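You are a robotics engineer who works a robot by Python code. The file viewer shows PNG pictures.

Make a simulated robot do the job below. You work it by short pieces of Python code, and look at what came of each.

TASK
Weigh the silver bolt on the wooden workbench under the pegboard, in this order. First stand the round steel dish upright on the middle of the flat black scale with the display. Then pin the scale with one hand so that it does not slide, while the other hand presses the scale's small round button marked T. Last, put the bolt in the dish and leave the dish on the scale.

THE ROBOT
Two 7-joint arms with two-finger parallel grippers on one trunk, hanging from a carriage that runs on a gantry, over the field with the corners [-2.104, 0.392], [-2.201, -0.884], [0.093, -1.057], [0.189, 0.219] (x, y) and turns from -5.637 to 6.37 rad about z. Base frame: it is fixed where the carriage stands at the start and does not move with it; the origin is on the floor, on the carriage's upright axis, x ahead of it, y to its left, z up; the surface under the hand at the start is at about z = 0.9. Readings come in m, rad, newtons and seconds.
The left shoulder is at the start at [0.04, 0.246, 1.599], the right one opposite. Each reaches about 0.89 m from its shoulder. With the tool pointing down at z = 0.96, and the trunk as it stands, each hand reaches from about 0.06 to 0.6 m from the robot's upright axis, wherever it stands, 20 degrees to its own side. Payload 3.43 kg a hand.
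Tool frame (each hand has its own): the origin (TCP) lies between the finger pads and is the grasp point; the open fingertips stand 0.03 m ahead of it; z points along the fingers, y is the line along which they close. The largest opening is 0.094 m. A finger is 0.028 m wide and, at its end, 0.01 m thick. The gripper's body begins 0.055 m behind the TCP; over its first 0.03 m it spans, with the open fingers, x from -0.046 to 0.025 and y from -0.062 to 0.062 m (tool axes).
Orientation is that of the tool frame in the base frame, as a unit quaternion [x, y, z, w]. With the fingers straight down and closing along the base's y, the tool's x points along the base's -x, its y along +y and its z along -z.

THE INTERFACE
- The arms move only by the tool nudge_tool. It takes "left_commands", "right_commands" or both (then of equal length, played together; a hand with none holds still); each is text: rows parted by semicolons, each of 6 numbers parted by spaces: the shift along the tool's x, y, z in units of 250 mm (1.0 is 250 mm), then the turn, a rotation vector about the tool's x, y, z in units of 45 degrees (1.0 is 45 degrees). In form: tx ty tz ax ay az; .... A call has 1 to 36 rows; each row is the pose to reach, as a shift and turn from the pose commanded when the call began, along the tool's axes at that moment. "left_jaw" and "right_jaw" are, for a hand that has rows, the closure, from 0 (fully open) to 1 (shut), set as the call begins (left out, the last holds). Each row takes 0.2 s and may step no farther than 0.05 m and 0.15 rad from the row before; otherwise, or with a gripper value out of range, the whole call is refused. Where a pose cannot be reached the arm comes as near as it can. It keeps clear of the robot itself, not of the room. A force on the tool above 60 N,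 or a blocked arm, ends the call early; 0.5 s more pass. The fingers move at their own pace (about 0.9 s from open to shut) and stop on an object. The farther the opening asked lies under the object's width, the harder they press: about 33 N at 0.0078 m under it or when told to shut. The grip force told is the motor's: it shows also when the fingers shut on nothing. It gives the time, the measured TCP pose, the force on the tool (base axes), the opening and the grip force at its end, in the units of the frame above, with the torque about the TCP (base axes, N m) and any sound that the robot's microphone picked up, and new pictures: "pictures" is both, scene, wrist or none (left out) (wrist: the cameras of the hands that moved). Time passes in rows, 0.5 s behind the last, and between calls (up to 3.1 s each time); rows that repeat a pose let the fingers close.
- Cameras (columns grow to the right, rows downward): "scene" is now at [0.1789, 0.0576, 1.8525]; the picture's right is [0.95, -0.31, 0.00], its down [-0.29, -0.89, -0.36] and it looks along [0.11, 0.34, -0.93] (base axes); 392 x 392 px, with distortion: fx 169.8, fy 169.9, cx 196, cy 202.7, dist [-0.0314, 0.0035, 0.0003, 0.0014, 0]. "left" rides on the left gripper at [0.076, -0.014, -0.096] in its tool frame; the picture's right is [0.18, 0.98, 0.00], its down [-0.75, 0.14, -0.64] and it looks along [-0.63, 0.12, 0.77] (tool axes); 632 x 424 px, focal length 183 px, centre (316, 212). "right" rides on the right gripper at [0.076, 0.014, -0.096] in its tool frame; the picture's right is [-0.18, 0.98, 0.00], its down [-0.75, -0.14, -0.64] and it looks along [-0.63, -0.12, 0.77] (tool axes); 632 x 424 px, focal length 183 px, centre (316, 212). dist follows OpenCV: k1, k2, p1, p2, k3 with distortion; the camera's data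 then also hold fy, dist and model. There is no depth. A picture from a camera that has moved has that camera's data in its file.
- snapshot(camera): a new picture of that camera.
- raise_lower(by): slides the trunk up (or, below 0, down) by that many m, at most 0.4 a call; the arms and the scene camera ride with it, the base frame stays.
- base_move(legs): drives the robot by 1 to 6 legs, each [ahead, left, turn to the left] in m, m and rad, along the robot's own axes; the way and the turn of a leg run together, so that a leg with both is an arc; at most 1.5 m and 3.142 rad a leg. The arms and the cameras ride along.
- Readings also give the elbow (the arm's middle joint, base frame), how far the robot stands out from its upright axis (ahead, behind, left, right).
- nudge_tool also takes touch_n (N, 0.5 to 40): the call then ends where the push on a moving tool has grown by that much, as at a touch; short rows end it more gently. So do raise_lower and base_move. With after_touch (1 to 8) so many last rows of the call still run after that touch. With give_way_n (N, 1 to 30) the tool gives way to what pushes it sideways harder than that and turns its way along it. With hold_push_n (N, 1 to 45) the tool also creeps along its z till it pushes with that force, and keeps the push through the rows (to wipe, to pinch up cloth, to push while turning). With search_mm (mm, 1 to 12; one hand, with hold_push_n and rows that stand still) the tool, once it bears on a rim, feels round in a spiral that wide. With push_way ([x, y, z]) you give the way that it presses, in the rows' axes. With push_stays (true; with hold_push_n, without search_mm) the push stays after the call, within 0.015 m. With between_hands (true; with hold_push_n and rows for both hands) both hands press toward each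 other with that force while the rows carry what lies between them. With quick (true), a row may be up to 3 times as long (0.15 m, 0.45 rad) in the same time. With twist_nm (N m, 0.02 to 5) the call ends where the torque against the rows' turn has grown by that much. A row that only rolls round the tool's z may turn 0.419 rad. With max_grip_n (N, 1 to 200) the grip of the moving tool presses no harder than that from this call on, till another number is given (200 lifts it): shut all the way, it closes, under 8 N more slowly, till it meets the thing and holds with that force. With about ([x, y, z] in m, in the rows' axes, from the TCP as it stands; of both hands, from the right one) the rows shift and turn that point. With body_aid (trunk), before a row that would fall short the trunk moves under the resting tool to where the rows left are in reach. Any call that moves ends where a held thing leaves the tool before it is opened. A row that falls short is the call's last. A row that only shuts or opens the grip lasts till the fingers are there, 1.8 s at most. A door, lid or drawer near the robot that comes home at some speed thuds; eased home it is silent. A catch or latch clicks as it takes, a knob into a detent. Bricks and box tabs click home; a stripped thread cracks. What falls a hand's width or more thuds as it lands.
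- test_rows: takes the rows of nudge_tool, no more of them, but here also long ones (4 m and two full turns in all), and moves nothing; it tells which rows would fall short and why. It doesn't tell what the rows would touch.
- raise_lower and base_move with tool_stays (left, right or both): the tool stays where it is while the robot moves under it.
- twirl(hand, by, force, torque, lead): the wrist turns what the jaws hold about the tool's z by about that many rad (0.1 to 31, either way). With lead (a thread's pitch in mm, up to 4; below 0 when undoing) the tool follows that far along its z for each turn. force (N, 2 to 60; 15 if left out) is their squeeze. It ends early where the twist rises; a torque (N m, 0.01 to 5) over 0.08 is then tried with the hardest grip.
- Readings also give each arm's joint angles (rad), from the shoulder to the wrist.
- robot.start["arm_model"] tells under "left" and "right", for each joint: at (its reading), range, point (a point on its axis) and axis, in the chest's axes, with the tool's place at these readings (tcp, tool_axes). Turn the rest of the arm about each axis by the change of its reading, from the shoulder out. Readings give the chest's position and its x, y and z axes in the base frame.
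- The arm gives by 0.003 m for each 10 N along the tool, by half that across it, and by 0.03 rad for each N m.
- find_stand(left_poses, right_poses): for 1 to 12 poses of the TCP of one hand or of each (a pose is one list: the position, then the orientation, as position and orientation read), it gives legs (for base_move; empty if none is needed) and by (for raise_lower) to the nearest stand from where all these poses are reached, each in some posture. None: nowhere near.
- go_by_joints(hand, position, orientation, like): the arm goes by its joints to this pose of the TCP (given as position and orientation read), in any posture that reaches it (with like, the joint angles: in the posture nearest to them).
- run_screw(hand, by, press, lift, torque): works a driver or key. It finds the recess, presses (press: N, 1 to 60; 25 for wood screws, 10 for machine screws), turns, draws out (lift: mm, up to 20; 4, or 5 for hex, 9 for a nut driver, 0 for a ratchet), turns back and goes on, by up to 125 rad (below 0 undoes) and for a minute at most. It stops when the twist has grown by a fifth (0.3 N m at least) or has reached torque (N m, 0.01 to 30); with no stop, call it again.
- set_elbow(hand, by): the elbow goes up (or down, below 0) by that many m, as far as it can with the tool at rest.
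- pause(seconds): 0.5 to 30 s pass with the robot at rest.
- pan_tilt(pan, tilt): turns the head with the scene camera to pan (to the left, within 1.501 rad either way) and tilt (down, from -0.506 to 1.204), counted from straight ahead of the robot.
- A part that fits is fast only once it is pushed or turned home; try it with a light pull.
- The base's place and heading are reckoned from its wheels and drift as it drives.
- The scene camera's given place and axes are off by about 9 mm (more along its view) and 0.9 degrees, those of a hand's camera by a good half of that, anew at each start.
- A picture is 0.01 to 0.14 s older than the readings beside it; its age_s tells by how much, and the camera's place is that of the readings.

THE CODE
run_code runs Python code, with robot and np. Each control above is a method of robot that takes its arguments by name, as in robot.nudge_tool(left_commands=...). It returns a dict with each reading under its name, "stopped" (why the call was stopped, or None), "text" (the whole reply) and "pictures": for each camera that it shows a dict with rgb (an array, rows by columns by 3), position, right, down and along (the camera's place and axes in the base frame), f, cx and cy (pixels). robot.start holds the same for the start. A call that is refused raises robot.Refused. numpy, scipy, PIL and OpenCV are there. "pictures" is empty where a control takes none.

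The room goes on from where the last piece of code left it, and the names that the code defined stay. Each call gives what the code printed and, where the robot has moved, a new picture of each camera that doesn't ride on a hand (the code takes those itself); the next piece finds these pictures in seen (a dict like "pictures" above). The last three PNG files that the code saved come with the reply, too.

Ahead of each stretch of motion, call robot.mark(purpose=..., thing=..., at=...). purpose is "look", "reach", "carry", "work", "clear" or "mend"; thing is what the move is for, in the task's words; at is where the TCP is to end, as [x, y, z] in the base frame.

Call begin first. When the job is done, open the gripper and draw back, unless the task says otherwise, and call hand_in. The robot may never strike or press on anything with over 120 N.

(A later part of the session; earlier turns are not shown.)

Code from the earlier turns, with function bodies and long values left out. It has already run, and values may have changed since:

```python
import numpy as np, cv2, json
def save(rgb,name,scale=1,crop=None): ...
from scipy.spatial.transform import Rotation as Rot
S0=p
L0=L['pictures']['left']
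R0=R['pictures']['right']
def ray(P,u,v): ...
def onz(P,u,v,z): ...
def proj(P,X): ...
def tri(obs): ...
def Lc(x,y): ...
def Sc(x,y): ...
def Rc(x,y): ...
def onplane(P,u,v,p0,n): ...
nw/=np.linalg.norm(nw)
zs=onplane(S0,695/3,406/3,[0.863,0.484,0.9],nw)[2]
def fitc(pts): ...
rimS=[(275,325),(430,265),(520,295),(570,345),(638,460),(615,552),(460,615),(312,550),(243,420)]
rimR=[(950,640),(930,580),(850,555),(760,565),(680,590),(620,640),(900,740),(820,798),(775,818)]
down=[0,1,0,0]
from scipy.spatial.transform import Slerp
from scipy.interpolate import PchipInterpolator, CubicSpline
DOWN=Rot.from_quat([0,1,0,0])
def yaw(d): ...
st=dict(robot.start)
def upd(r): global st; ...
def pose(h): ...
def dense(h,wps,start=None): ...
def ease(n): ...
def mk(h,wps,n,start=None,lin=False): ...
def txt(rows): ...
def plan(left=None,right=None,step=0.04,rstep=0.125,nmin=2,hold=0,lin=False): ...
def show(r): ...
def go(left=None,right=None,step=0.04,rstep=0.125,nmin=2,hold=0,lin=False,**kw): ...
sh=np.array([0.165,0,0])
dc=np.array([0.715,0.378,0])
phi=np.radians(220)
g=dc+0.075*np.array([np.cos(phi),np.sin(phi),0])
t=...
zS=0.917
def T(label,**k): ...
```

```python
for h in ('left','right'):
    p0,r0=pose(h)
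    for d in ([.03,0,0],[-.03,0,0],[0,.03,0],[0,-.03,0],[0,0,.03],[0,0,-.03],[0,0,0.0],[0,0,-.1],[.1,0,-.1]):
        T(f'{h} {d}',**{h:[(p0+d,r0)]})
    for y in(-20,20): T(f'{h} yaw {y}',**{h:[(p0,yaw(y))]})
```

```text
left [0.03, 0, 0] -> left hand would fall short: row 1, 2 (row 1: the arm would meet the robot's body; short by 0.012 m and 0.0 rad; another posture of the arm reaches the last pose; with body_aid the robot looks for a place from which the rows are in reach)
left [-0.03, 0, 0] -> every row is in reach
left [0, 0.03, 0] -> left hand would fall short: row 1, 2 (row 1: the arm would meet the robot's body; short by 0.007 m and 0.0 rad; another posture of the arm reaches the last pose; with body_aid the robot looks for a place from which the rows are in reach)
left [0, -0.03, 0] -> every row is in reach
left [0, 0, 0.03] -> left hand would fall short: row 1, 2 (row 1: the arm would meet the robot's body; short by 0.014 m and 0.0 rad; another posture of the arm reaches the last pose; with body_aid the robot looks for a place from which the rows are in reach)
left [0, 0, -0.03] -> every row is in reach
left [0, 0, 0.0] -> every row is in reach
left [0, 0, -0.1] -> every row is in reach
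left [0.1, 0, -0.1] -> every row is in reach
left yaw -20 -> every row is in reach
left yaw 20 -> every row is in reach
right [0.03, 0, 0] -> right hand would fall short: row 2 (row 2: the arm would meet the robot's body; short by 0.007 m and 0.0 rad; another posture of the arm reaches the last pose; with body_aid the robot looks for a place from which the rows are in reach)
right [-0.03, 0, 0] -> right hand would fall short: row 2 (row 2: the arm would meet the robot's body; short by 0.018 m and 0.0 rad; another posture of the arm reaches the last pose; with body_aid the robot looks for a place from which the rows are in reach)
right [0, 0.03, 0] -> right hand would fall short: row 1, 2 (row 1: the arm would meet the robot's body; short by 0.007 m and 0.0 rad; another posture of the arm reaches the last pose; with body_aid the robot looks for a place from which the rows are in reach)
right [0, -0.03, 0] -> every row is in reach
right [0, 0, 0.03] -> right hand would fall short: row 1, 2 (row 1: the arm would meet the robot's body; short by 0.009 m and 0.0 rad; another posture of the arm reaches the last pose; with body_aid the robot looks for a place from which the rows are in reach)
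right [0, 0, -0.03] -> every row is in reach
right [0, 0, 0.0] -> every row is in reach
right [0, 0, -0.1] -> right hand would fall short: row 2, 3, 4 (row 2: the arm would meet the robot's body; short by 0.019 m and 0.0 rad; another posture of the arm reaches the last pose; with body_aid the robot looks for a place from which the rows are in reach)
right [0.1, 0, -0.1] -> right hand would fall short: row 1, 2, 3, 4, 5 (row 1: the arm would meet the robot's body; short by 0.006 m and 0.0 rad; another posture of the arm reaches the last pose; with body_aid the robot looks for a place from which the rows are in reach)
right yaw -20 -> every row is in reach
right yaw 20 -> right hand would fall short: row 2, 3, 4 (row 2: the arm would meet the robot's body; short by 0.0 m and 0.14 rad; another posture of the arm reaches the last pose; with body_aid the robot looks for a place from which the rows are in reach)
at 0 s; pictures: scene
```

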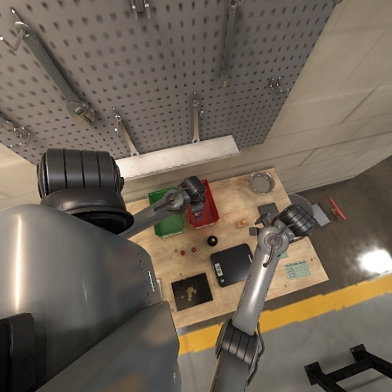

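```python
from scipy.optimize import least_squares
AM=robot.start['arm_model']
def fk(h,q):
    m=AM[h]; Rm=np.eye(3); t=np.zeros(3); pts=[]
    for i in range(7):
        p=np.array(m['point'][i]); a=np.array(m['axis'][i]); a=a/np.linalg.norm(a)
        pts.append(Rm@p+t)
        Ri=Rot.from_rotvec(a*(q[i]-m['at'][i])).as_matrix()
        t=Rm@(p-Ri@p)+t; Rm=Rm@Ri
    tcp=Rm@np.array(m['tcp'])+t; A=Rm@np.array(m['tool_axes']).T
    return tcp,Rot.from_matrix(A),np.array(pts)
def ik(h,p,R_,chest,q0,q2=None):
    m=AM[h]; lo,hi=np.array(m['range']).T
    def f(q):
        t,r,_=fk(h,q)
        e=[*(t+chest-p),*(0.3*(r*R_.inv()).as_rotvec())]
        e+= [0.1*(q[1]-q2)] if q2 is not None else list(0.002*(q-q0))
        return e
    s=least_squares(f,np.clip(q0,lo+1e-3,hi-1e-3),bounds=(lo,hi))
    return s.x,np.linalg.norm(s.fun[:6])
ch=np.array(st['chest position'])
for h in('left','right'):
    t,r,pts=fk(h,st[h+'_joint angles']); print(t+ch,r.as_quat(),pts[3]+ch)
pl,_=pose('left'); pr,_=pose('right')
G=g-sh
for y in (0,-50):
  T(f'L dip {y}',left=[(pl+[0.1,0,-0.09],yaw(y/2)),(G+[0,0,1.03],yaw(y)),(G+[0,0,0.94],yaw(y))])
  T(f'L in {y}',left=[(pl+[0.08,-0.04,-0.05],yaw(y/2)),(G+[0,0,1.04],yaw(y)),(G+[0,0,0.94],yaw(y))])
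for q2 in (0,0.15,0.3,0.45):
    for z in (1.05,0.94):
        q,e=ik('left',G+[0,0,z],yaw(-50),ch,np.array(st['left_joint angles']),q2); print(q2,z,q.round(2),round(e,4),(fk('left',q)[2][3]+ch).round(3))
for tg in ([0.45,-0.2,1.237],[0.45,-0.3,1.2],[0.4,-0.25,1.15],[0.35,-0.25,1.237]):
    T(f'R {tg}',right=[(pr+[0,-0.1,0],yaw(0)),(tg,yaw(0))])
    T(f'R -30 {tg}',right=[(pr+[0,-0.1,0],yaw(-15)),(tg,yaw(-30))])
```

```text
[0.25238648 0.29944375 1.1327887 ] [ 3.81014509e-04  9.99999363e-01 -2.90717229e-04  1.02197904e-03] [-0.10136251  0.22811422  1.28926265]
[0.45575933 0.07823042 1.23611398] [ 8.19580140e-04  9.99999450e-01 -2.09937434e-04 -6.20456749e-04] [ 0.21080381 -0.15387999  1.31951469]
L dip 0 -> every row is in reach
L in 0 -> every row is in reach
L dip -50 -> every row is in reach
L in -50 -> every row is in reach
0 1.05 [ 0.27  0.    0.08  1.28  0.77 -1.54 -1.73] 0.0 [0.16  0.249 1.28 ]
0 0.94 [ 0.33  0.    0.24  0.89  0.21 -1.2  -1.29] 0.0 [0.176 0.253 1.287]
0.15 1.05 [ 0.3   0.15  0.24  1.21 -1.05 -1.49 -0.1 ] 0.0 [0.167 0.304 1.288]
0.15 0.94 [ 0.31  0.15  0.07  0.88 -0.32 -1.18 -0.69] 0.0 [0.172 0.299 1.29 ]
0.3 1.05 [ 0.38  0.3   0.03  1.1  -1.33 -1.3   0.31] 0.0 [0.188 0.347 1.31 ]
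0.3 0.94 [ 0.41  0.3  -0.21  0.76 -0.71 -1.01 -0.16] 0.0 [0.197 0.34  1.312]
0.45 1.05 [ 0.46  0.45 -0.28  1.08 -1.37 -1.04  0.54] 0.0 [0.203 0.386 1.335]
0.45 0.94 [ 0.7   0.45 -1.05  0.64 -0.93 -0.45  0.53] 0.0 [0.255 0.369 1.366]
R [0.45, -0.2, 1.237] -> right hand would fall short: row 2, 3, 4, 5, 6, 7, 8, 9 (row 2: the arm would meet the robot's body; short by 0.017 m and 0.0 rad; another posture of the arm reaches the last pose; with body_aid the robot looks for a place from which the rows are in reach)
R -30 [0.45, -0.2, 1.237] -> right hand would fall short: row 2, 3, 4, 5, 6, 7, 8, 9 (row 2: the arm would meet the robot's body; short by 0.017 m and 0.052 rad; another posture of the arm reaches the last pose; with body_aid the robot looks for a place from which the rows are in reach)
R [0.45, -0.3, 1.2] -> right hand would fall short: row 2, 3, 4, 5, 6, 7, 8, 9, 10, 11, 12, 13 (row 2: the arm would meet the robot's body; short by 0.01 m and 0.0 rad; another posture of the arm reaches the last pose; with body_aid the robot looks for a place from which the rows are in reach)
R -30 [0.45, -0.3, 1.2] -> right hand would fall short: row 2, 3, 4, 5, 6, 7, 8, 9, 10, 11, 12, 13 (row 2: the arm would meet the robot's body; short by 0.01 m and 0.017 rad; another posture of the arm reaches the last pose; with body_aid the robot looks for a place from which the rows are in reach)
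R [0.4, -0.25, 1.15] -> right hand would fall short: row 2, 3, 4, 5, 6, 7, 8, 9, 10, 11, 12 (row 2: the arm would meet the robot's body; short by 0.012 m and 0.0 rad; another posture of the arm reaches the last pose; with body_aid the robot looks for a place from which the rows are in reach)
R -30 [0.4, -0.25, 1.15] -> right hand would fall short: row 2, 3, 4, 5, 6, 7, 8, 9, 10, 11, 12 (row 2: the arm would meet the robot's body; short by 0.012 m and 0.035 rad; another posture of the arm reaches the last pose; with body_aid the robot looks for a place from which the rows are in reach)
R [0.35, -0.25, 1.237] -> right hand would fall short: row 2, 3, 4, 5, 6, 7, 8, 9, 10, 11, 12 (row 2: the arm would meet the robot's body; short by 0.012 m and 0.0 rad; another posture of the arm reaches the last pose; with body_aid the robot looks for a place from which the rows are in reach)
R -30 [0.35, -0.25, 1.237] -> right hand would fall short: row 2, 3, 4, 5, 6, 7, 8, 9, 10, 11, 12 (row 2: the arm would meet the robot's body; short by 0.012 m and 0.035 rad; another posture of the arm reaches the last pose; with body_aid the robot looks for a place from which the rows are in reach)
at 0 s; pictures: scene
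```

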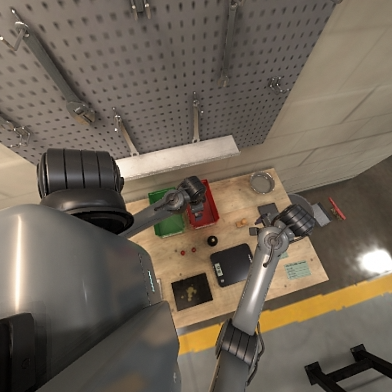

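```python
for q2 in (0.1,0.25,0.4):
    q,e=ik('right',np.array([0.38,-0.22,1.09]),yaw(90),ch,np.array([0.2,0.25,-0.2,1.6,-0.3,-1.6,-1.2]),q2); print(q2,q.round(2),round(e,4),(fk('right',q)[2][3]+ch).round(3))
robot.mark(purpose='reach',thing='round steel dish',at=[0.658,0.33,0.945])
r=upd(robot.base_move(legs=[[0.165,0,0]])); print(r['text'])
S1=r['pictures']['scene']
save(S1['rgb'],'a.png',5,(130,150,330,320))
```

```text
0.1 [-0.12  0.1  -0.23  1.85  0.46 -1.73 -1.78] 0.0 [ 0.028 -0.273  1.26 ]
0.25 [ 0.02  0.25 -0.52  1.77  1.21 -1.81 -2.24] 0.0 [ 0.074 -0.315  1.267]
0.4 [ 0.12  0.34 -0.68  1.73  1.47 -1.91 -2.35] 0.0035 [ 0.102 -0.341  1.278]
t: 1.6
left_position: [0.4161, 0.2998, 1.1332]
left_orientation: [0.0, 1.0, 0.001, 0.0]
left_contact_force: [0.1, -0.2, 0.3]
left_torque: [-0.03, 0.01, -0.01]
left_width: 0.094
left_grasp_force: 0.0
left_joint angles: [-0.518, -0.066, 0.162, 2.271, 0.127, -1.749, -0.3]
left_elbow: [0.063, 0.2292, 1.2876]
right_position: [0.6199, 0.0795, 1.2374]
right_orientation: [0.0, 1.0, 0.0, -0.001]
right_contact_force: [0.5, 0.2, 0.5]
right_torque: [0.0, 0.02, 0.01]
right_width: 0.0941
right_grasp_force: 0.0
right_joint angles: [0.485, -0.211, -0.81, 1.466, 0.529, -2.004, 0.323]
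right_elbow: [0.3744, -0.1531, 1.3217]
trunk travel left (down, up): [-0.752, 0.029]
robot x, y, heading: [0.1647, -0.0018, -0.002]
stands out: [0.506, 0.169, 0.362, 0.314]
chest position: [0.1634, 0.0005, 1.5982]
chest axes: [[1.0, 0.0, 0.0002], [0.0, 1.0, 0.0], [-0.0002, 0.0, 1.0]]
head pan, tilt: [1.253, 1.201]
at 2 s; pictures: scene, a.png
```

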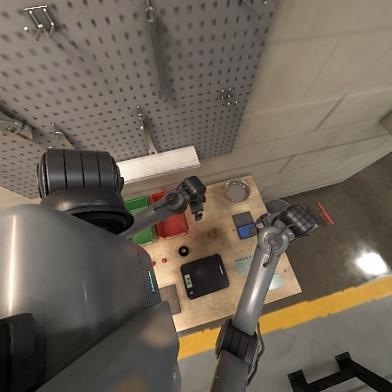

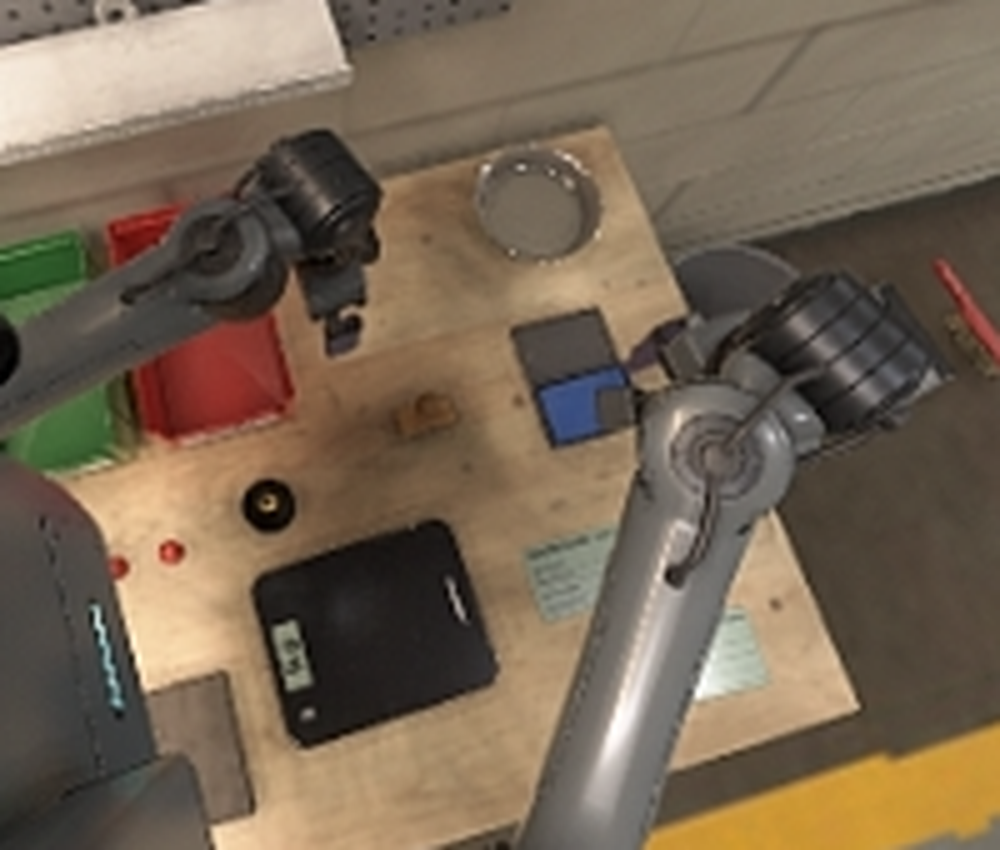

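```python
ch=np.array(st['chest position'])
L1=robot.snapshot(camera='left')['pictures']['left']
save(L1['rgb'],'a.png',2)
tgt=ch*[1,1,0]+[0.39,-0.21,1.09]
qr,e=ik('right',tgt,yaw(90),ch,np.array([0.0,0.15,-0.3,1.8,0.6,-1.7,-1.9]),0.15); print(qr.round(2),e)
q0=np.array(st['right_joint angles'])
for s in np.linspace(0,1,6):
    t,r_,pts=fk('right',q0+(qr-q0)*s); print((t+ch).round(3),(pts[3]+ch).round(3))
robot.mark(purpose='reach',thing="ready place beside the scale's button T, out of the dish's way",at=tgt.tolist())
r=upd(robot.go_by_joints(hand='right',position=tgt.tolist(),orientation=yaw(90).as_quat().tolist(),like=qr.tolist())); print(r['text'])
R1=robot.snapshot(camera='right')['pictures']['right']
save(R1['rgb'],'b.png',2)
```

```text
[-0.05  0.15 -0.36  1.8   0.77 -1.75 -1.95] 8.861914551365152e-10
[0.619 0.08  1.236] [ 0.375 -0.153  1.319]
[0.617 0.033 1.199] [ 0.348 -0.178  1.298]
[ 0.61  -0.021  1.164] [ 0.318 -0.205  1.281]
[ 0.597 -0.08   1.133] [ 0.286 -0.231  1.268]
[ 0.577 -0.143  1.107] [ 0.252 -0.258  1.262]
[ 0.553 -0.21   1.09 ] [ 0.217 -0.285  1.261]
t: 5.0
left_position: [0.417, 0.3002, 1.1324]
left_orientation: [0.0, 1.0, 0.001, 0.0]
left_contact_force: [0.0, 0.4, -0.2]
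left_torque: [0.0, 0.04, 0.0]
left_width: 0.094
left_grasp_force: 0.1
left_joint angles: [-0.518, -0.068, 0.162, 2.271, 0.127, -1.749, -0.3]
left_elbow: [0.0611, 0.2277, 1.2894]
right_position: [0.5549, -0.2103, 1.0898]
right_orientation: [0.707, -0.707, -0.001, 0.002]
right_contact_force: [-0.1, 0.3, -0.4]
right_torque: [0.0, 0.02, 0.0]
right_width: 0.0941
right_grasp_force: 0.1
right_joint angles: [-0.063, 0.126, -0.319, 1.803, 0.644, -1.738, -1.878]
right_elbow: [0.2133, -0.2814, 1.2633]
trunk travel left (down, up): [-0.752, 0.029]
robot x, y, heading: [0.1645, -0.001, 0.003]
stands out: [0.452, 0.17, 0.362, 0.342]
chest position: [0.1639, 0.0005, 1.5983]
chest axes: [[1.0, 0.0, 0.0], [0.0, 1.0, 0.0], [0.0, 0.0, 1.0]]
head pan, tilt: [1.253, 1.201]
at 5 s; pictures: scene, a.png, b.png
```

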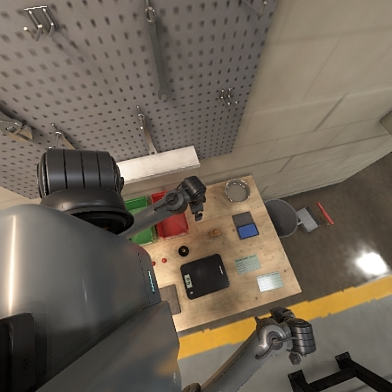

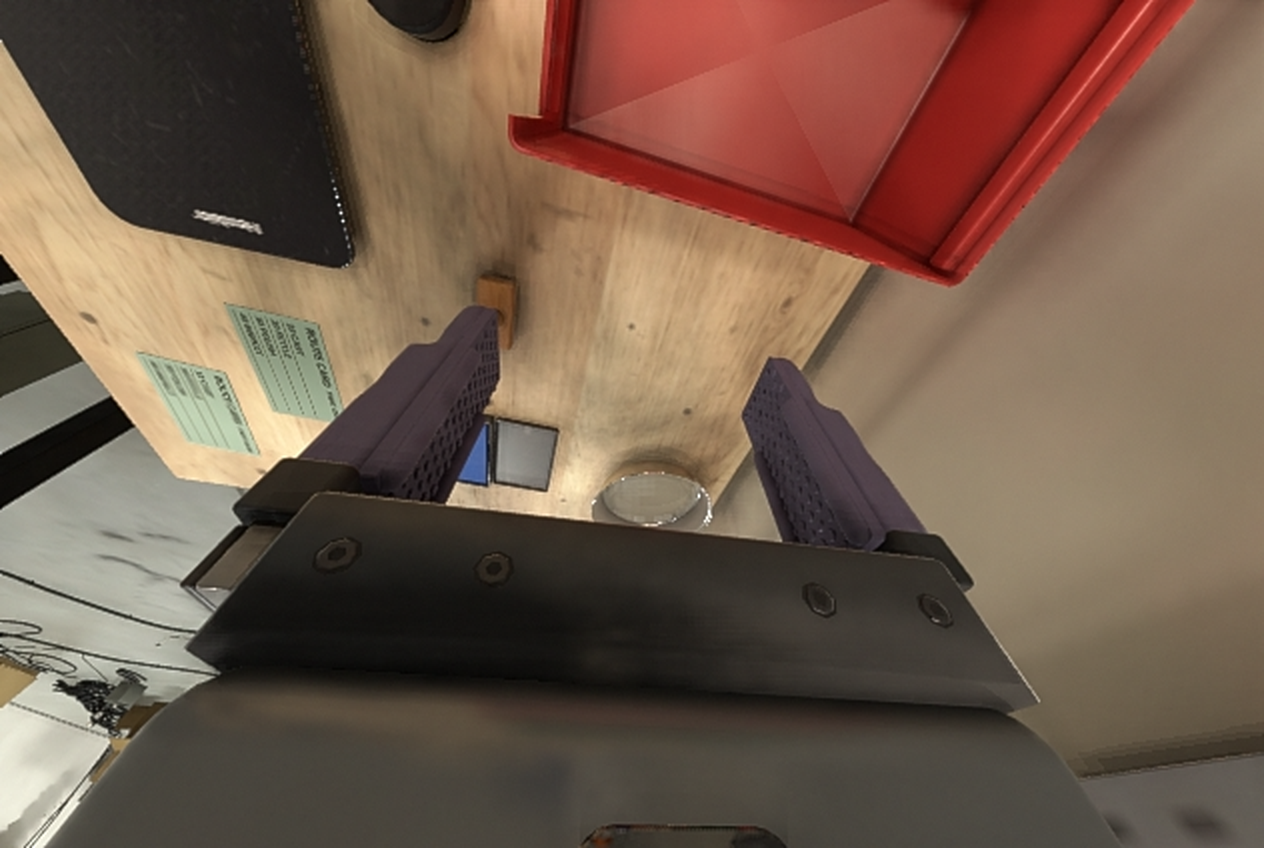

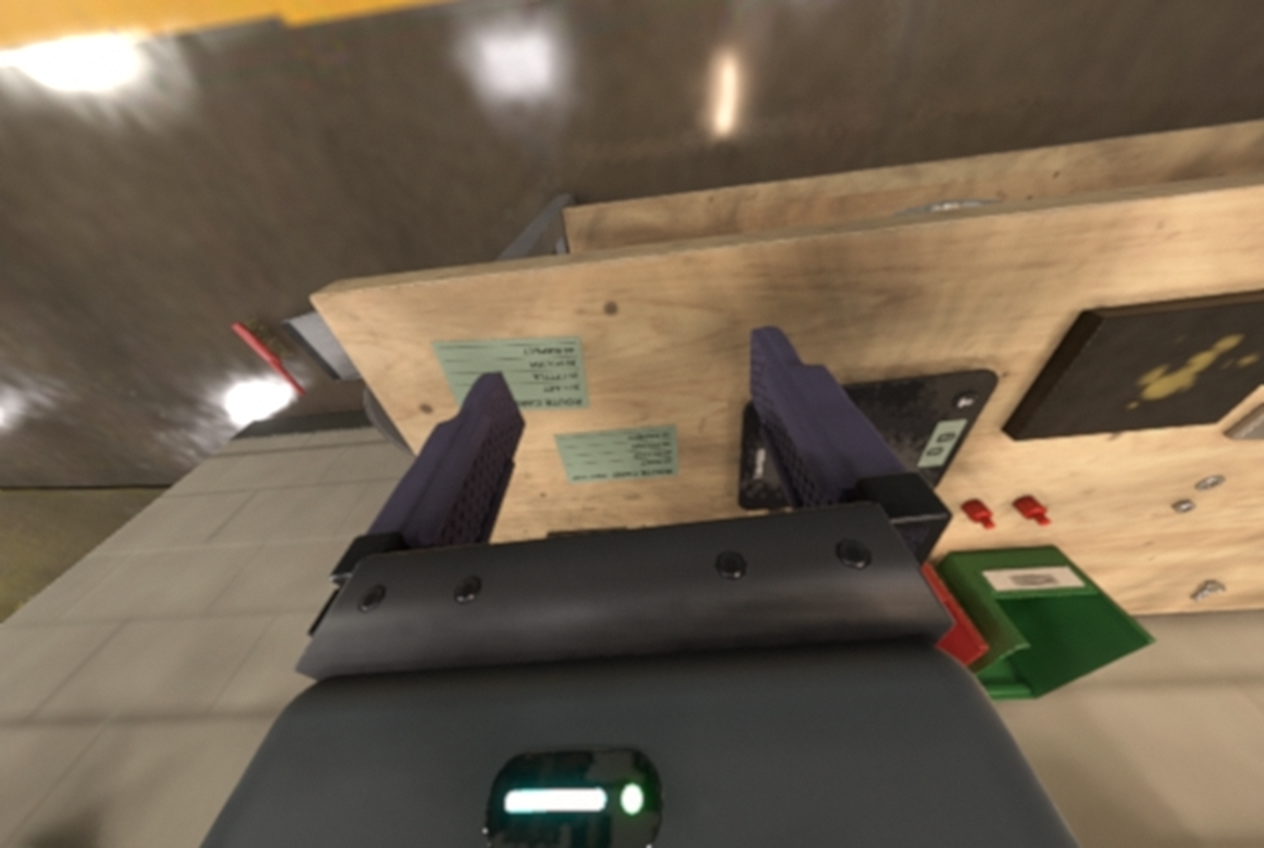

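```python
save(R1['rgb'],'a.png',9,(540,180,632,320))
for n,(u,v) in dict(bolt=(1208,590),nut=(1183,506),washer=(1210,482),block=(1228,433),btn=(965,401),red1=(975,510)).items(): print(n,onz(R1,u/2-.25,v/2-.25,0.905).round(3))
save(L1['rgb'],'b.png',10,(280,215,380,275))
print(onz(L1,687/2-.25,411/2-.25,0.9),onz(L1,631/2-.25,327/2-.25,0.9))
print('k2',tri([(L1,631/2-.25,327/2-.25),Rc(660,153)]),'k1',tri([(L1,687/2-.25,411/2-.25),Rc(830,366)]))
print('k3',tri([(L1,88/2-.25,318/2-.25),(R0,457/2-.25,357/2-.25),(R1,611/2-.25,308/2-.25)]))
print('btn',tri([Lc(228,435),(R1,965/2-.25,401/2-.25)]))
print('logo',tri([Lc(750,1078),(L1,228/2-.25,221/2-.25),(R0,561/2-.25,239/2-.25),(R1,759/2-.25,464/2-.25)]))
```

```text
bolt [-0.276  0.47   0.905]
nut [-0.065  0.204  0.905]
washer [-0.062  0.158  0.905]
block [-0.018  0.072  0.905]
btn [ 0.266 -0.024  0.905]
red1 [0.187 0.163 0.905]
[0.5783996  0.39172628 0.9       ] [0.49018654 0.31091482 0.9       ]
k2 (array([0.4938287 , 0.31214695, 0.89772695]), [0.0026, 0.0026]) k1 (array([0.58572832, 0.39537273, 0.893049  ]), [0.0021, 0.0021])
k3 (array([ 0.57326802, -0.17854228,  0.9085216 ]), [0.0047, 0.0017, 0.0038])
btn (array([ 0.28009009, -0.04440947,  0.92569453]), [0.0054, 0.0054])
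logo (array([0.45722973, 0.00286865, 0.92477168]), [0.0027, 0.006, 0.0029, 0.0057])
at 5 s; pictures: a.png, b.png
```

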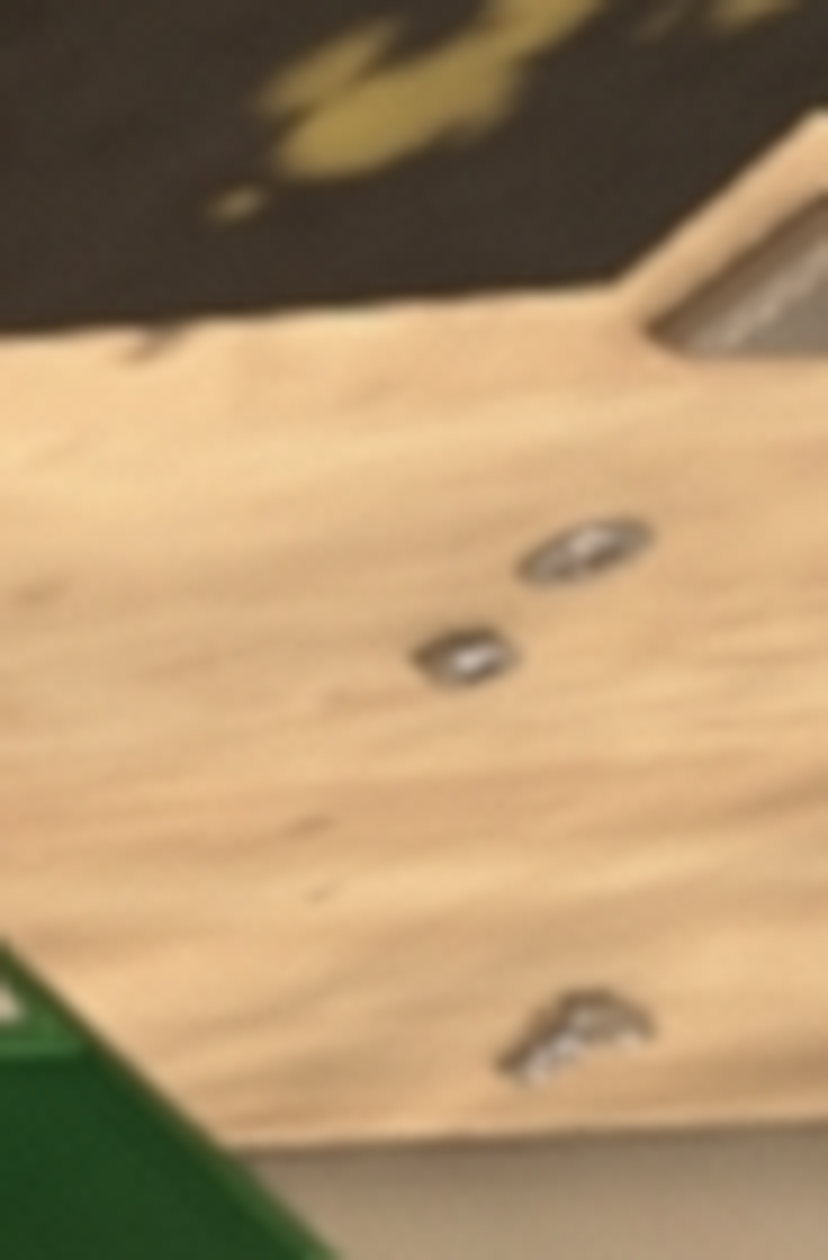

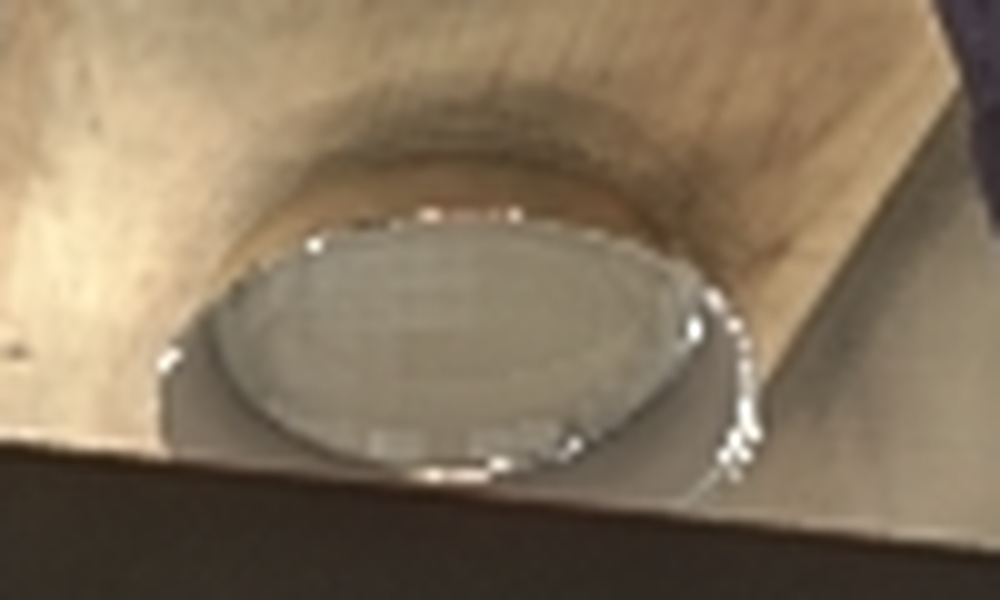

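```python
rimL1=[(170,357),(315,243),(430,214),(515,214),(600,235),(710,293),(748,420),(735,460),(690,498),(163,430),(240,285)]
for z in (0.92,0.93,0.94,0.95):
    print(z,fitc([onz(L1,280+u/10-.5,215+v/10-.5,z) for u,v in rimL1]))
pl,_=pose('left')
g=np.array([0.652,0.328,0])
W=[(pl+[0.1,0,-0.085],yaw(-25)),(g+[0,0,1.025],yaw(-50))]
tr=robot.test_rows(**plan(left=W))['text']; print(tr)
if 'every row' in tr:
    robot.mark(purpose='reach',thing='round steel dish',at=[0.652,0.328,0.945])
    r=go(left=W,left_jaw=0.45,pictures='wrist')
    L2=r['pictures']['left']; save(L2['rgb'],'a.png',2)
```

```text
0.92 (array([0.743 , 0.3853]), np.float64(0.0805), 0.001)
0.93 (array([0.7299, 0.3821]), np.float64(0.0779), 0.001)
0.94 (array([0.7168, 0.3788]), np.float64(0.0753), 0.001)
0.95 (array([0.7037, 0.3755]), np.float64(0.0727), 0.0009)
every row is in reach
t: 7.2
left_position: [0.6521, 0.3275, 1.0255]
left_orientation: [0.423, 0.906, -0.002, -0.003]
left_contact_force: [0.0, 0.1, 0.9]
left_torque: [0.02, -0.03, 0.01]
left_width: 0.0516
left_grasp_force: 0.1
left_joint angles: [0.199, 0.056, 0.201, 1.29, -0.229, -1.499, -0.852]
left_elbow: [0.3015, 0.2711, 1.2722]
right_position: [0.5547, -0.2102, 1.0897]
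right_orientation: [0.707, -0.707, -0.001, 0.002]
right_contact_force: [0.2, 0.7, 0.4]
right_torque: [-0.02, -0.02, 0.01]
right_width: 0.0941
right_grasp_force: 0.1
right_joint angles: [-0.063, 0.126, -0.321, 1.803, 0.644, -1.738, -1.876]
right_elbow: [0.2133, -0.2814, 1.2633]
left joints allow a turn about the tool's z of: [4.538, -4.538]
trunk travel left (down, up): [-0.752, 0.029]
robot x, y, heading: [0.1645, -0.001, 0.003]
stands out: [0.541, 0.094, 0.402, 0.343]
chest position: [0.1638, 0.0004, 1.5983]
chest axes: [[1.0, 0.0, -0.0002], [0.0, 1.0, -0.0001], [0.0002, 0.0001, 1.0]]
head pan, tilt: [1.253, 1.201]
at 7 s; pictures: scene, a.png
```

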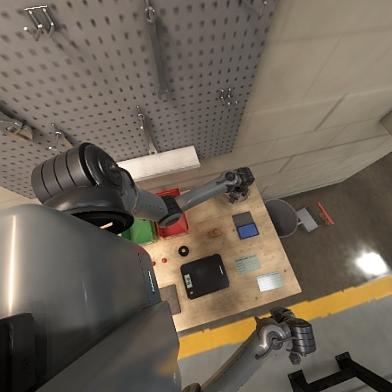

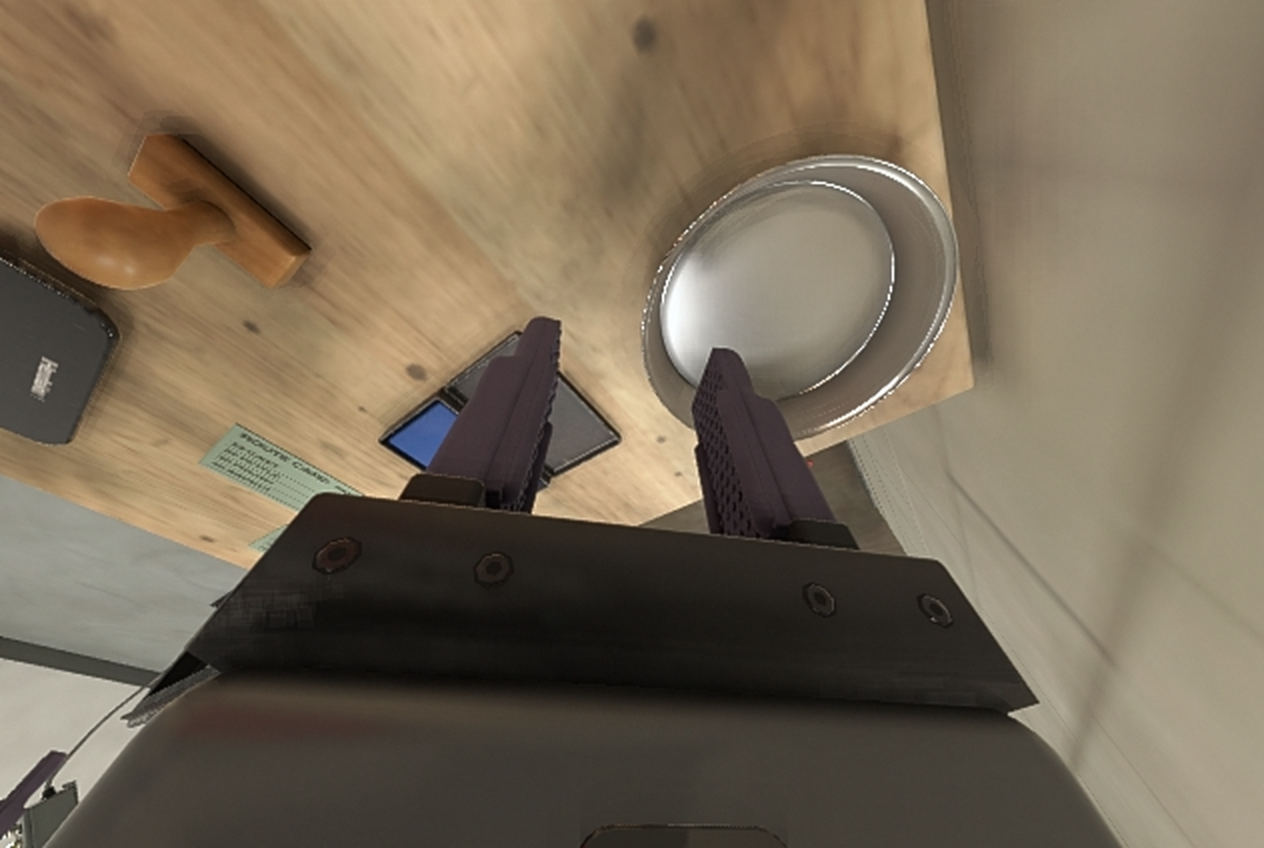

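```python
save(L2['rgb'],'a.png',6,(310,65,490,230))
rimL2=[(643,330),(650,285),(690,225),(750,178),(830,155),(900,167),(945,205),(958,260),(945,325),(900,385),(840,425),(660,400)]
botL2=[(662,320),(675,265),(730,208),(800,182),(860,195),(893,260),(875,330),(810,390),(680,372)]
for z in (0.92,0.93,0.935,0.94,0.95):
    print(z,fitc([onz(L2,u/2-.25,v/2-.25,z) for u,v in rimL2]),fitc([onz(L1,280+u/10-.5,215+v/10-.5,z) for u,v in rimL1]))
print('bottom',fitc([onz(L2,u/2-.25,v/2-.25,0.905) for u,v in botL2]))
print('k1',tri([(L1,687/2-.25,411/2-.25),(L2,644/2-.25,35/2-.25)]))
print('k4',tri([(L1,426/2-.25,322/2-.25),(L2,251/2-.25,326/2-.25)]))
print('logo',tri([(L1,228/2-.25,221/2-.25),(L2,43/2-.25,379/2-.25),Lc(750,1078)]))
```

```text
0.92 (array([0.7286, 0.3856]), np.float64(0.088), 0.0006) (array([0.743 , 0.3853]), np.float64(0.0805), 0.001)
0.93 (array([0.7219, 0.3852]), np.float64(0.0837), 0.0006) (array([0.7299, 0.3821]), np.float64(0.0779), 0.001)
0.935 (array([0.7185, 0.385 ]), np.float64(0.0815), 0.0005) (array([0.7233, 0.3804]), np.float64(0.0766), 0.001)
0.94 (array([0.7152, 0.3848]), np.float64(0.0793), 0.0005) (array([0.7168, 0.3788]), np.float64(0.0753), 0.001)
0.95 (array([0.7084, 0.3844]), np.float64(0.0749), 0.0005) (array([0.7037, 0.3755]), np.float64(0.0727), 0.0009)
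bottom (array([0.7182, 0.3849]), np.float64(0.068), 0.0006)
k1 (array([0.57574983, 0.39419896, 0.90272467]), [0.0034, 0.0034])
k4 (array([0.51688041, 0.12318538, 0.90404743]), [0.0022, 0.0022])
logo (array([0.45159566, 0.00385374, 0.92617401]), [0.0012, 0.002, 0.0017])
at 7 s; pictures: a.png
```

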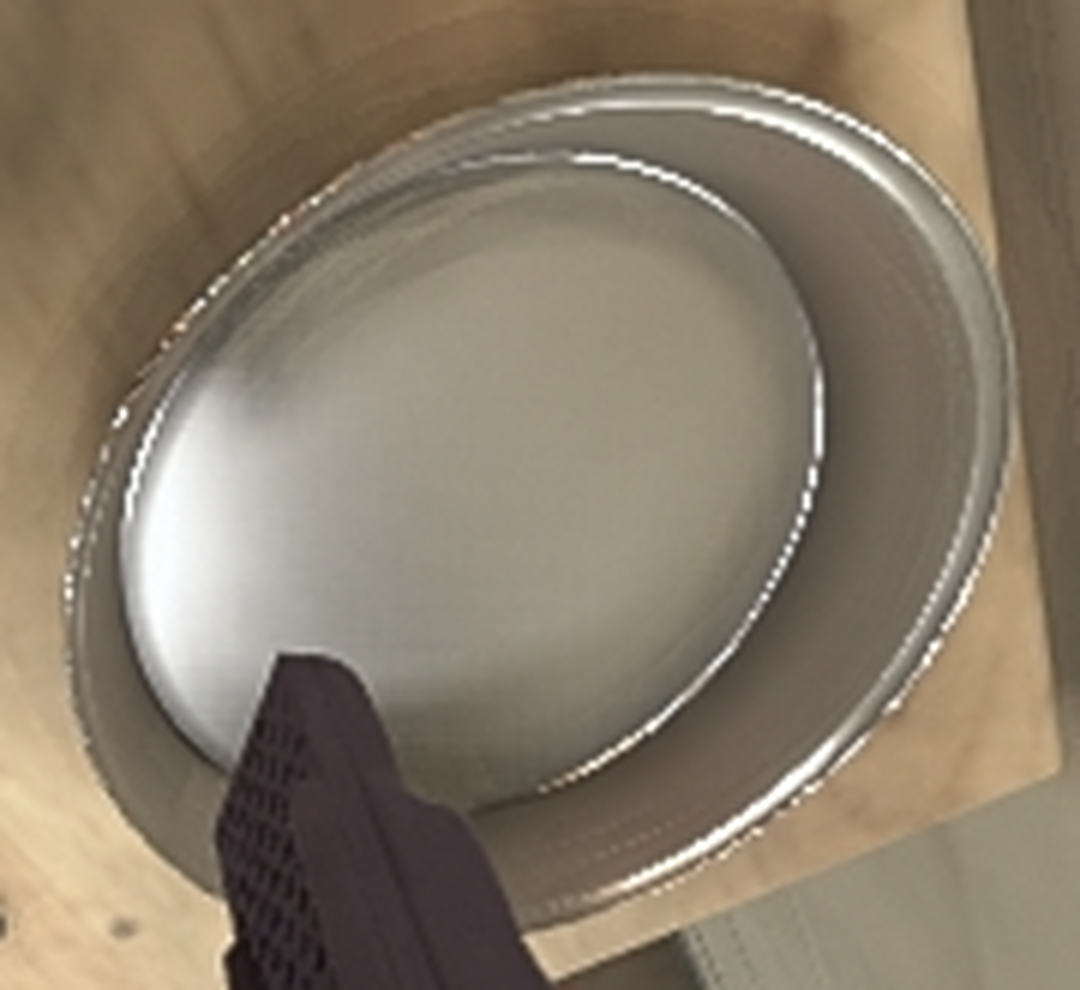

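```python
def H(P,u,v): return (P,u/2-.5,v/2-.5)
def S5(P,u,v): return (P,130+u/5-.5,150+v/5-.5)
def blob(P,u,v,rad=4):
    g_=np.asarray(P['rgb']).astype(float).mean(2)
    for _ in range(2):
        iu,iv=int(round(u)),int(round(v))
        w=g_[iv-rad:iv+rad+1,iu-rad:iu+rad+1]
        d=np.median(w)-w; d=np.clip(d-0.4*d.max(),0,None)
        yy,xx=np.mgrid[-rad:rad+1,-rad:rad+1]
        u=iu+(d*xx).sum()/d.sum(); v=iv+(d*yy).sum()/d.sum()
    return (P,u,v)
for P,c,b in((L0,'L',0),(R0,'R',0),(S0,'S',0),(L1,'L',1),(L2,'L',1),(R1,'R',1),(S1,'S',1)): P['cam']=c;P['stand']=b
F={
'k1':[blob(*H(L1,687,411)),blob(*H(L2,644,35),9),blob(*Rc(830,366)),blob(S0,235+77/16-.5,155+555/16-.5,2),blob(*S5(S1,427,238),2)],
'k2':[blob(*H(L1,631,327)),blob(*Rc(660,153))],
'k3':[blob(*H(L1,88,318),6),blob(*H(R0,457,357)),blob(*H(R1,611,308),6),blob(*S5(S0,777,680),2)],
'k4':[blob(*H(L1,426,322)),blob(*H(L2,251,326),5),blob(*Rc(123,344))],
'k5':[blob(*H(L2,417,372),7),blob(*Rc(260,521)),blob(*S5(S1,517,401),2)],
'k6':[blob(*Lc(157,187)),blob(*Sc(645,748),2)],
'k7':[blob(*H(L2,206,539)),blob(*H(R1,426,408),5),blob(*S5(S0,909,548),2),blob(*S5(S1,775,604),2)],
'cA':[H(L1,226,304),H(R0,543,313),H(R1,676,425),H(L2,200,462)],
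'cB':[H(L1,318,323),H(R0,600,308),H(R1,678,473),H(L2,238,424)],
'cC':[H(L1,272,410),H(R0,565,397),H(R1,555,435)],
'cD':[H(R0,614,392),H(R1,570,481)],
'logo':[H(L1,228,221),H(L2,43,379),Lc(750,1078),H(R0,561,239),H(R1,759,464),Sc(1000,485),S5(S1,455,599)],
'btn':[Lc(228,435),H(R1,965,401),Sc(725,708),S5(S1,307,713)],
'd1':[Lc(333,403),Sc(688,665),H(R1,967,419),S5(S1,287,692)],
'd3':[Lc(662,580),Sc(692,530),H(R1,917,468),S5(S1,296,618)],
'stud':[Lc(1092,757),Sc(630,297),S5(S1,268,501)],
}
onb=lambda n:n[0] in 'kc'
CAL={'L':np.zeros(6),'R':np.zeros(6),'S':np.zeros(6)}; DR={}
def cor(P,cal=None,dr=None,usedr=True):
    cal=CAL if cal is None else cal; dr=DR if dr is None else dr
    c=cal[P['cam']]; A=np.array([P['right'],P['down'],P['along']],float).T
    pos=np.array(P['position'])+A@c[:3]; A=A@Rot.from_rotvec(c[3:]).as_matrix()
    if usedr and P.get('stand') in dr:
        d=dr[P['stand']]; Rz=Rot.from_euler('z',d[2]).as_matrix(); pos=Rz@pos+[d[0],d[1],0]; A=Rz@A
    Q=dict(P);Q.update(position=pos,right=A[:,0],down=A[:,1],along=A[:,2]);return Q
def bundle(F,ref=1):
    names=list(F); X0=np.array([tri(F[n])[0] for n in names])
    stands=sorted({o[0]['stand'] for n in names for o in F[n]}-{ref})
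    def un(x):
        cal={c:x[6*i:6*i+6] for i,c in enumerate('LRS')}; k=18
        dr={s:x[k+3*i:k+3*i+3] for i,s in enumerate(stands)}; k+=3*len(stands)
        return cal,dr,x[k],x[k+1:].reshape(-1,3)
    def f(x):
        cal,dr,zb,X=un(x); e=[]; cache={}
        for n,Xi in zip(names,X):
            for P,u,v in F[n]:
                if id(P) not in cache: cache[id(P)]=cor(P,cal,dr)
                e+=list((proj(cache[id(P)],Xi)-[u,v])/0.6)
            if onb(n): e.append((Xi[2]-zb)/0.0005)
        for c,s in(('L',.6),('R',.6),('S',1)): e+=list(cal[c][:3]/(0.006*s))+list(cal[c][3:]/(0.01*s))
        for d in dr.values(): e+=[d[0]/.003,d[1]/.003,d[2]/.004]
        e.append((zb-0.9)/0.006)
        return np.array(e)
    s=least_squares(f,np.r_[np.zeros(18+3*len(stands)),0.9,X0.ravel()],loss='soft_l1',x_scale=0.01)
    cal,dr,zb,X=un(s.x); print('rms',np.sqrt(np.mean(s.fun**2)),'zb',zb)
    for c in cal: print(c,cal[c].round(4))
    print(dr)
    return cal,dr,zb,dict(zip(names,X))
CAL,DR,ZB,XS=bundle(F)
for n in XS: print(n,XS[n].round(4))
for z in (0.93,0.935,0.94,0.945,0.95):
    print(z,fitc([onz(*H(cor(L2),u,v),z) for u,v in rimL2]),fitc([onz(cor(L1),280+u/10-.5,215+v/10-.5,z) for u,v in rimL1]),fitc([onz(cor(R0),*Rc(u,v)[1:],z) for u,v in rimR])[:2])
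print('bottom',fitc([onz(*H(cor(L2),u,v),ZB+0.003) for u,v in botL2]))
pl,rl=pose('left')
for sy in(-1,1):
    for sx in (-0.007,0.007): print(sy,sx,(proj(cor(L2),pl+rl.apply([sx,sy*0.0258,0.03]))+.5)*2,(proj(L2,pl+rl.apply([sx,sy*0.0258,0.03]))+.5)*2)
```

```text
rms 14.646463676930397 zb 0.9042520367551669
L [-0.0001  0.0032  0.0043 -0.0047  0.0069  0.0019]
R [ 0.0001 -0.0005 -0.0006 -0.0002  0.0061 -0.0006]
S [ 0.003   0.0041  0.0011 -0.003   0.004   0.0165]
{0: array([-0.00067478, -0.00056115, -0.00025006])}
k1 [0.5814 0.3945 0.9042]
k2 [0.4935 0.3137 0.9042]
k3 [ 0.5759 -0.1764  0.9043]
k4 [0.5235 0.1251 0.9042]
k5 [0.6072 0.1745 0.9043]
k6 [ 0.2394 -0.0505  0.9042]
k7 [ 0.7712 -0.1127  0.9043]
cA [ 0.5384 -0.0465  0.9043]
cB [0.5444 0.0257 0.904 ]
cC [ 0.6619 -0.0571  0.9045]
cD [0.6673 0.0149 0.9042]
logo [0.4589 0.0056 0.9234]
btn [ 0.282  -0.0435  0.9249]
d1 [ 0.2708 -0.0184  0.9229]
d3 [0.2971 0.0414 0.9247]
stud [0.3063 0.1568 0.9616]
0.93 (array([0.727 , 0.3824]), np.float64(0.0837), 0.0006) (array([0.7368, 0.3866]), np.float64(0.0784), 0.0009) (array([0.726 , 0.3849]), np.float64(0.0797))
0.935 (array([0.7236, 0.3822]), np.float64(0.0815), 0.0006) (array([0.7302, 0.3849]), np.float64(0.0771), 0.0009) (array([0.7217, 0.3813]), np.float64(0.0787))
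0.94 (array([0.7201, 0.382 ]), np.float64(0.0793), 0.0006) (array([0.7236, 0.3831]), np.float64(0.0758), 0.0009) (array([0.7174, 0.3777]), np.float64(0.0778))
0.945 (array([0.7167, 0.3818]), np.float64(0.0771), 0.0006) (array([0.717 , 0.3814]), np.float64(0.0744), 0.0008) (array([0.7131, 0.3741]), np.float64(0.0768))
0.95 (array([0.7133, 0.3815]), np.float64(0.0749), 0.0006) (array([0.7104, 0.3797]), np.float64(0.0731), 0.0008) (array([0.7088, 0.3705]), np.float64(0.0758))
bottom (array([0.722 , 0.3822]), np.float64(0.0673), 0.0006)
-1 -0.007 [560.68094329 365.25672689] [565.14628421 376.62451811]
-1 0.007 [563.0247243  332.63188339] [567.60381847 345.72268361]
1 -0.007 [688.00616566 385.24695181] [688.72671209 395.76121712]
1 0.007 [698.29904716 355.40697996] [698.64685851 367.34672422]
at 7 s; pictures: none, as the robot has not moved
```

```python
def resid():
    for n in F:
        print(n,[(o[0]['cam'],(proj(cor(o[0]),XS[n])-o[1:]).round(1).tolist()) for o in F[n]])
resid()
F={n:[o for o in F[n] if np.linalg.norm(proj(cor(o[0]),XS[n])-o[1:])<4] for n in F}
F={n:v for n,v in F.items() if len(v)>1}
CAL,DR,ZB,XS=bundle(F)
for n in XS: print(n,XS[n].round(4))
for z in (0.935,0.94,0.945,0.95):
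    print(z,fitc([onz(*H(cor(L2),u,v),z) for u,v in rimL2]),fitc([onz(cor(L1),280+u/10-.5,215+v/10-.5,z) for u,v in rimL1]),fitc([onz(cor(R0),*Rc(u,v)[1:],z) for u,v in rimR])[:2])
print('bottom',fitc([onz(*H(cor(L2),u,v),ZB+0.003) for u,v in botL2]))
```

```text
k1 [('L', [0.2, -0.2]), ('L', [-0.1, 0.2]), ('R', [0.5, -0.1]), ('S', [0.2, -0.1]), ('S', [0.0, -0.1])]
k2 [('L', [-0.1, 0.1]), ('R', [0.1, -0.1])]
k3 [('L', [0.0, -0.2]), ('R', [0.2, 0.2]), ('R', [0.0, -0.1]), ('S', [-0.1, -0.2])]
k4 [('L', [0.1, -0.0]), ('L', [-0.1, 0.0]), ('R', [-0.0, 0.1])]
k5 [('L', [0.0, -0.1]), ('R', [-0.0, -0.0]), ('S', [0.1, 0.1])]
k6 [('L', [-0.0, -0.0]), ('S', [0.2, -0.2])]
k7 [('L', [104.4, 24.4]), ('R', [0.5, -0.3]), ('S', [-0.3, 0.2]), ('S', [-0.3, 0.5])]
cA [('L', [0.3, -0.1]), ('R', [-0.5, 0.5]), ('R', [-0.1, -0.0]), ('L', [-0.1, -0.2])]
cB [('L', [-0.4, 0.4]), ('R', [0.4, 0.0]), ('R', [-0.3, 0.3]), ('L', [-0.3, -0.1])]
cC [('L', [0.7, -0.3]), ('R', [-0.5, -0.2]), ('R', [-0.2, -0.2])]
cD [('R', [-0.1, -0.0]), ('R', [-0.0, 0.1])]
logo [('L', [0.2, 0.9]), ('L', [-0.2, -0.1]), ('L', [-0.1, -0.7]), ('R', [-0.1, 0.2]), ('R', [0.4, -0.1]), ('S', [0.4, 0.2]), ('S', [0.2, 0.1])]
btn [('L', [0.0, 0.0]), ('R', [0.1, -0.0]), ('S', [0.1, -0.2]), ('S', [0.0, 0.1])]
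d1 [('L', [-0.2, -0.2]), ('S', [-0.2, -0.2]), ('R', [-0.5, 0.1]), ('S', [0.3, -0.3])]
d3 [('L', [0.0, 0.2]), ('S', [-0.1, -0.3]), ('R', [0.1, -0.2]), ('S', [-0.3, 0.4])]
stud [('L', [0.1, 0.0]), ('S', [0.3, -0.0]), ('S', [-0.5, 0.3])]
rms 0.42708962390110655 zb 0.9045461915030251
L [-0.0009  0.0044  0.0057 -0.002   0.0051  0.0025]
R [ 0.0009 -0.0007 -0.001  -0.0009  0.0031 -0.0013]
S [ 0.0027  0.004   0.0019 -0.0037  0.005   0.0153]
{0: array([-0.00024582, -0.0004014 , -0.00033892])}
k1 [0.5818 0.393  0.9045]
k2 [0.494  0.3127 0.9045]
k3 [ 0.576  -0.1768  0.9046]
k4 [0.5237 0.1245 0.9045]
k5 [0.6072 0.1738 0.9046]
k6 [ 0.2403 -0.0509  0.9045]
k7 [ 0.7735 -0.1122  0.9045]
cA [ 0.5384 -0.0468  0.9046]
cB [0.5445 0.0253 0.9043]
cC [ 0.662  -0.0577  0.9048]
cD [0.6676 0.0144 0.9045]
logo [0.4592 0.0052 0.9236]
btn [ 0.2829 -0.044   0.9251]
d1 [ 0.2719 -0.0189  0.923 ]
d3 [0.2981 0.0409 0.9248]
stud [0.3074 0.1563 0.9619]
0.935 (array([0.7234, 0.3805]), np.float64(0.0812), 0.0006) (array([0.7298, 0.3829]), np.float64(0.0766), 0.0009) (array([0.7218, 0.3802]), np.float64(0.0785))
0.94 (array([0.72  , 0.3802]), np.float64(0.079), 0.0006) (array([0.7232, 0.3812]), np.float64(0.0753), 0.0009) (array([0.7175, 0.3766]), np.float64(0.0775))
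0.945 (array([0.7166, 0.38  ]), np.float64(0.0768), 0.0006) (array([0.7166, 0.3795]), np.float64(0.074), 0.0009) (array([0.7133, 0.373 ]), np.float64(0.0765))
0.95 (array([0.7132, 0.3798]), np.float64(0.0746), 0.0005) (array([0.7101, 0.3779]), np.float64(0.0727), 0.0008) (array([0.709 , 0.3694]), np.float64(0.0756))
bottom (array([0.7217, 0.3804]), np.float64(0.067), 0.0006)
at 7 s; pictures: none, as the robot has not moved
```

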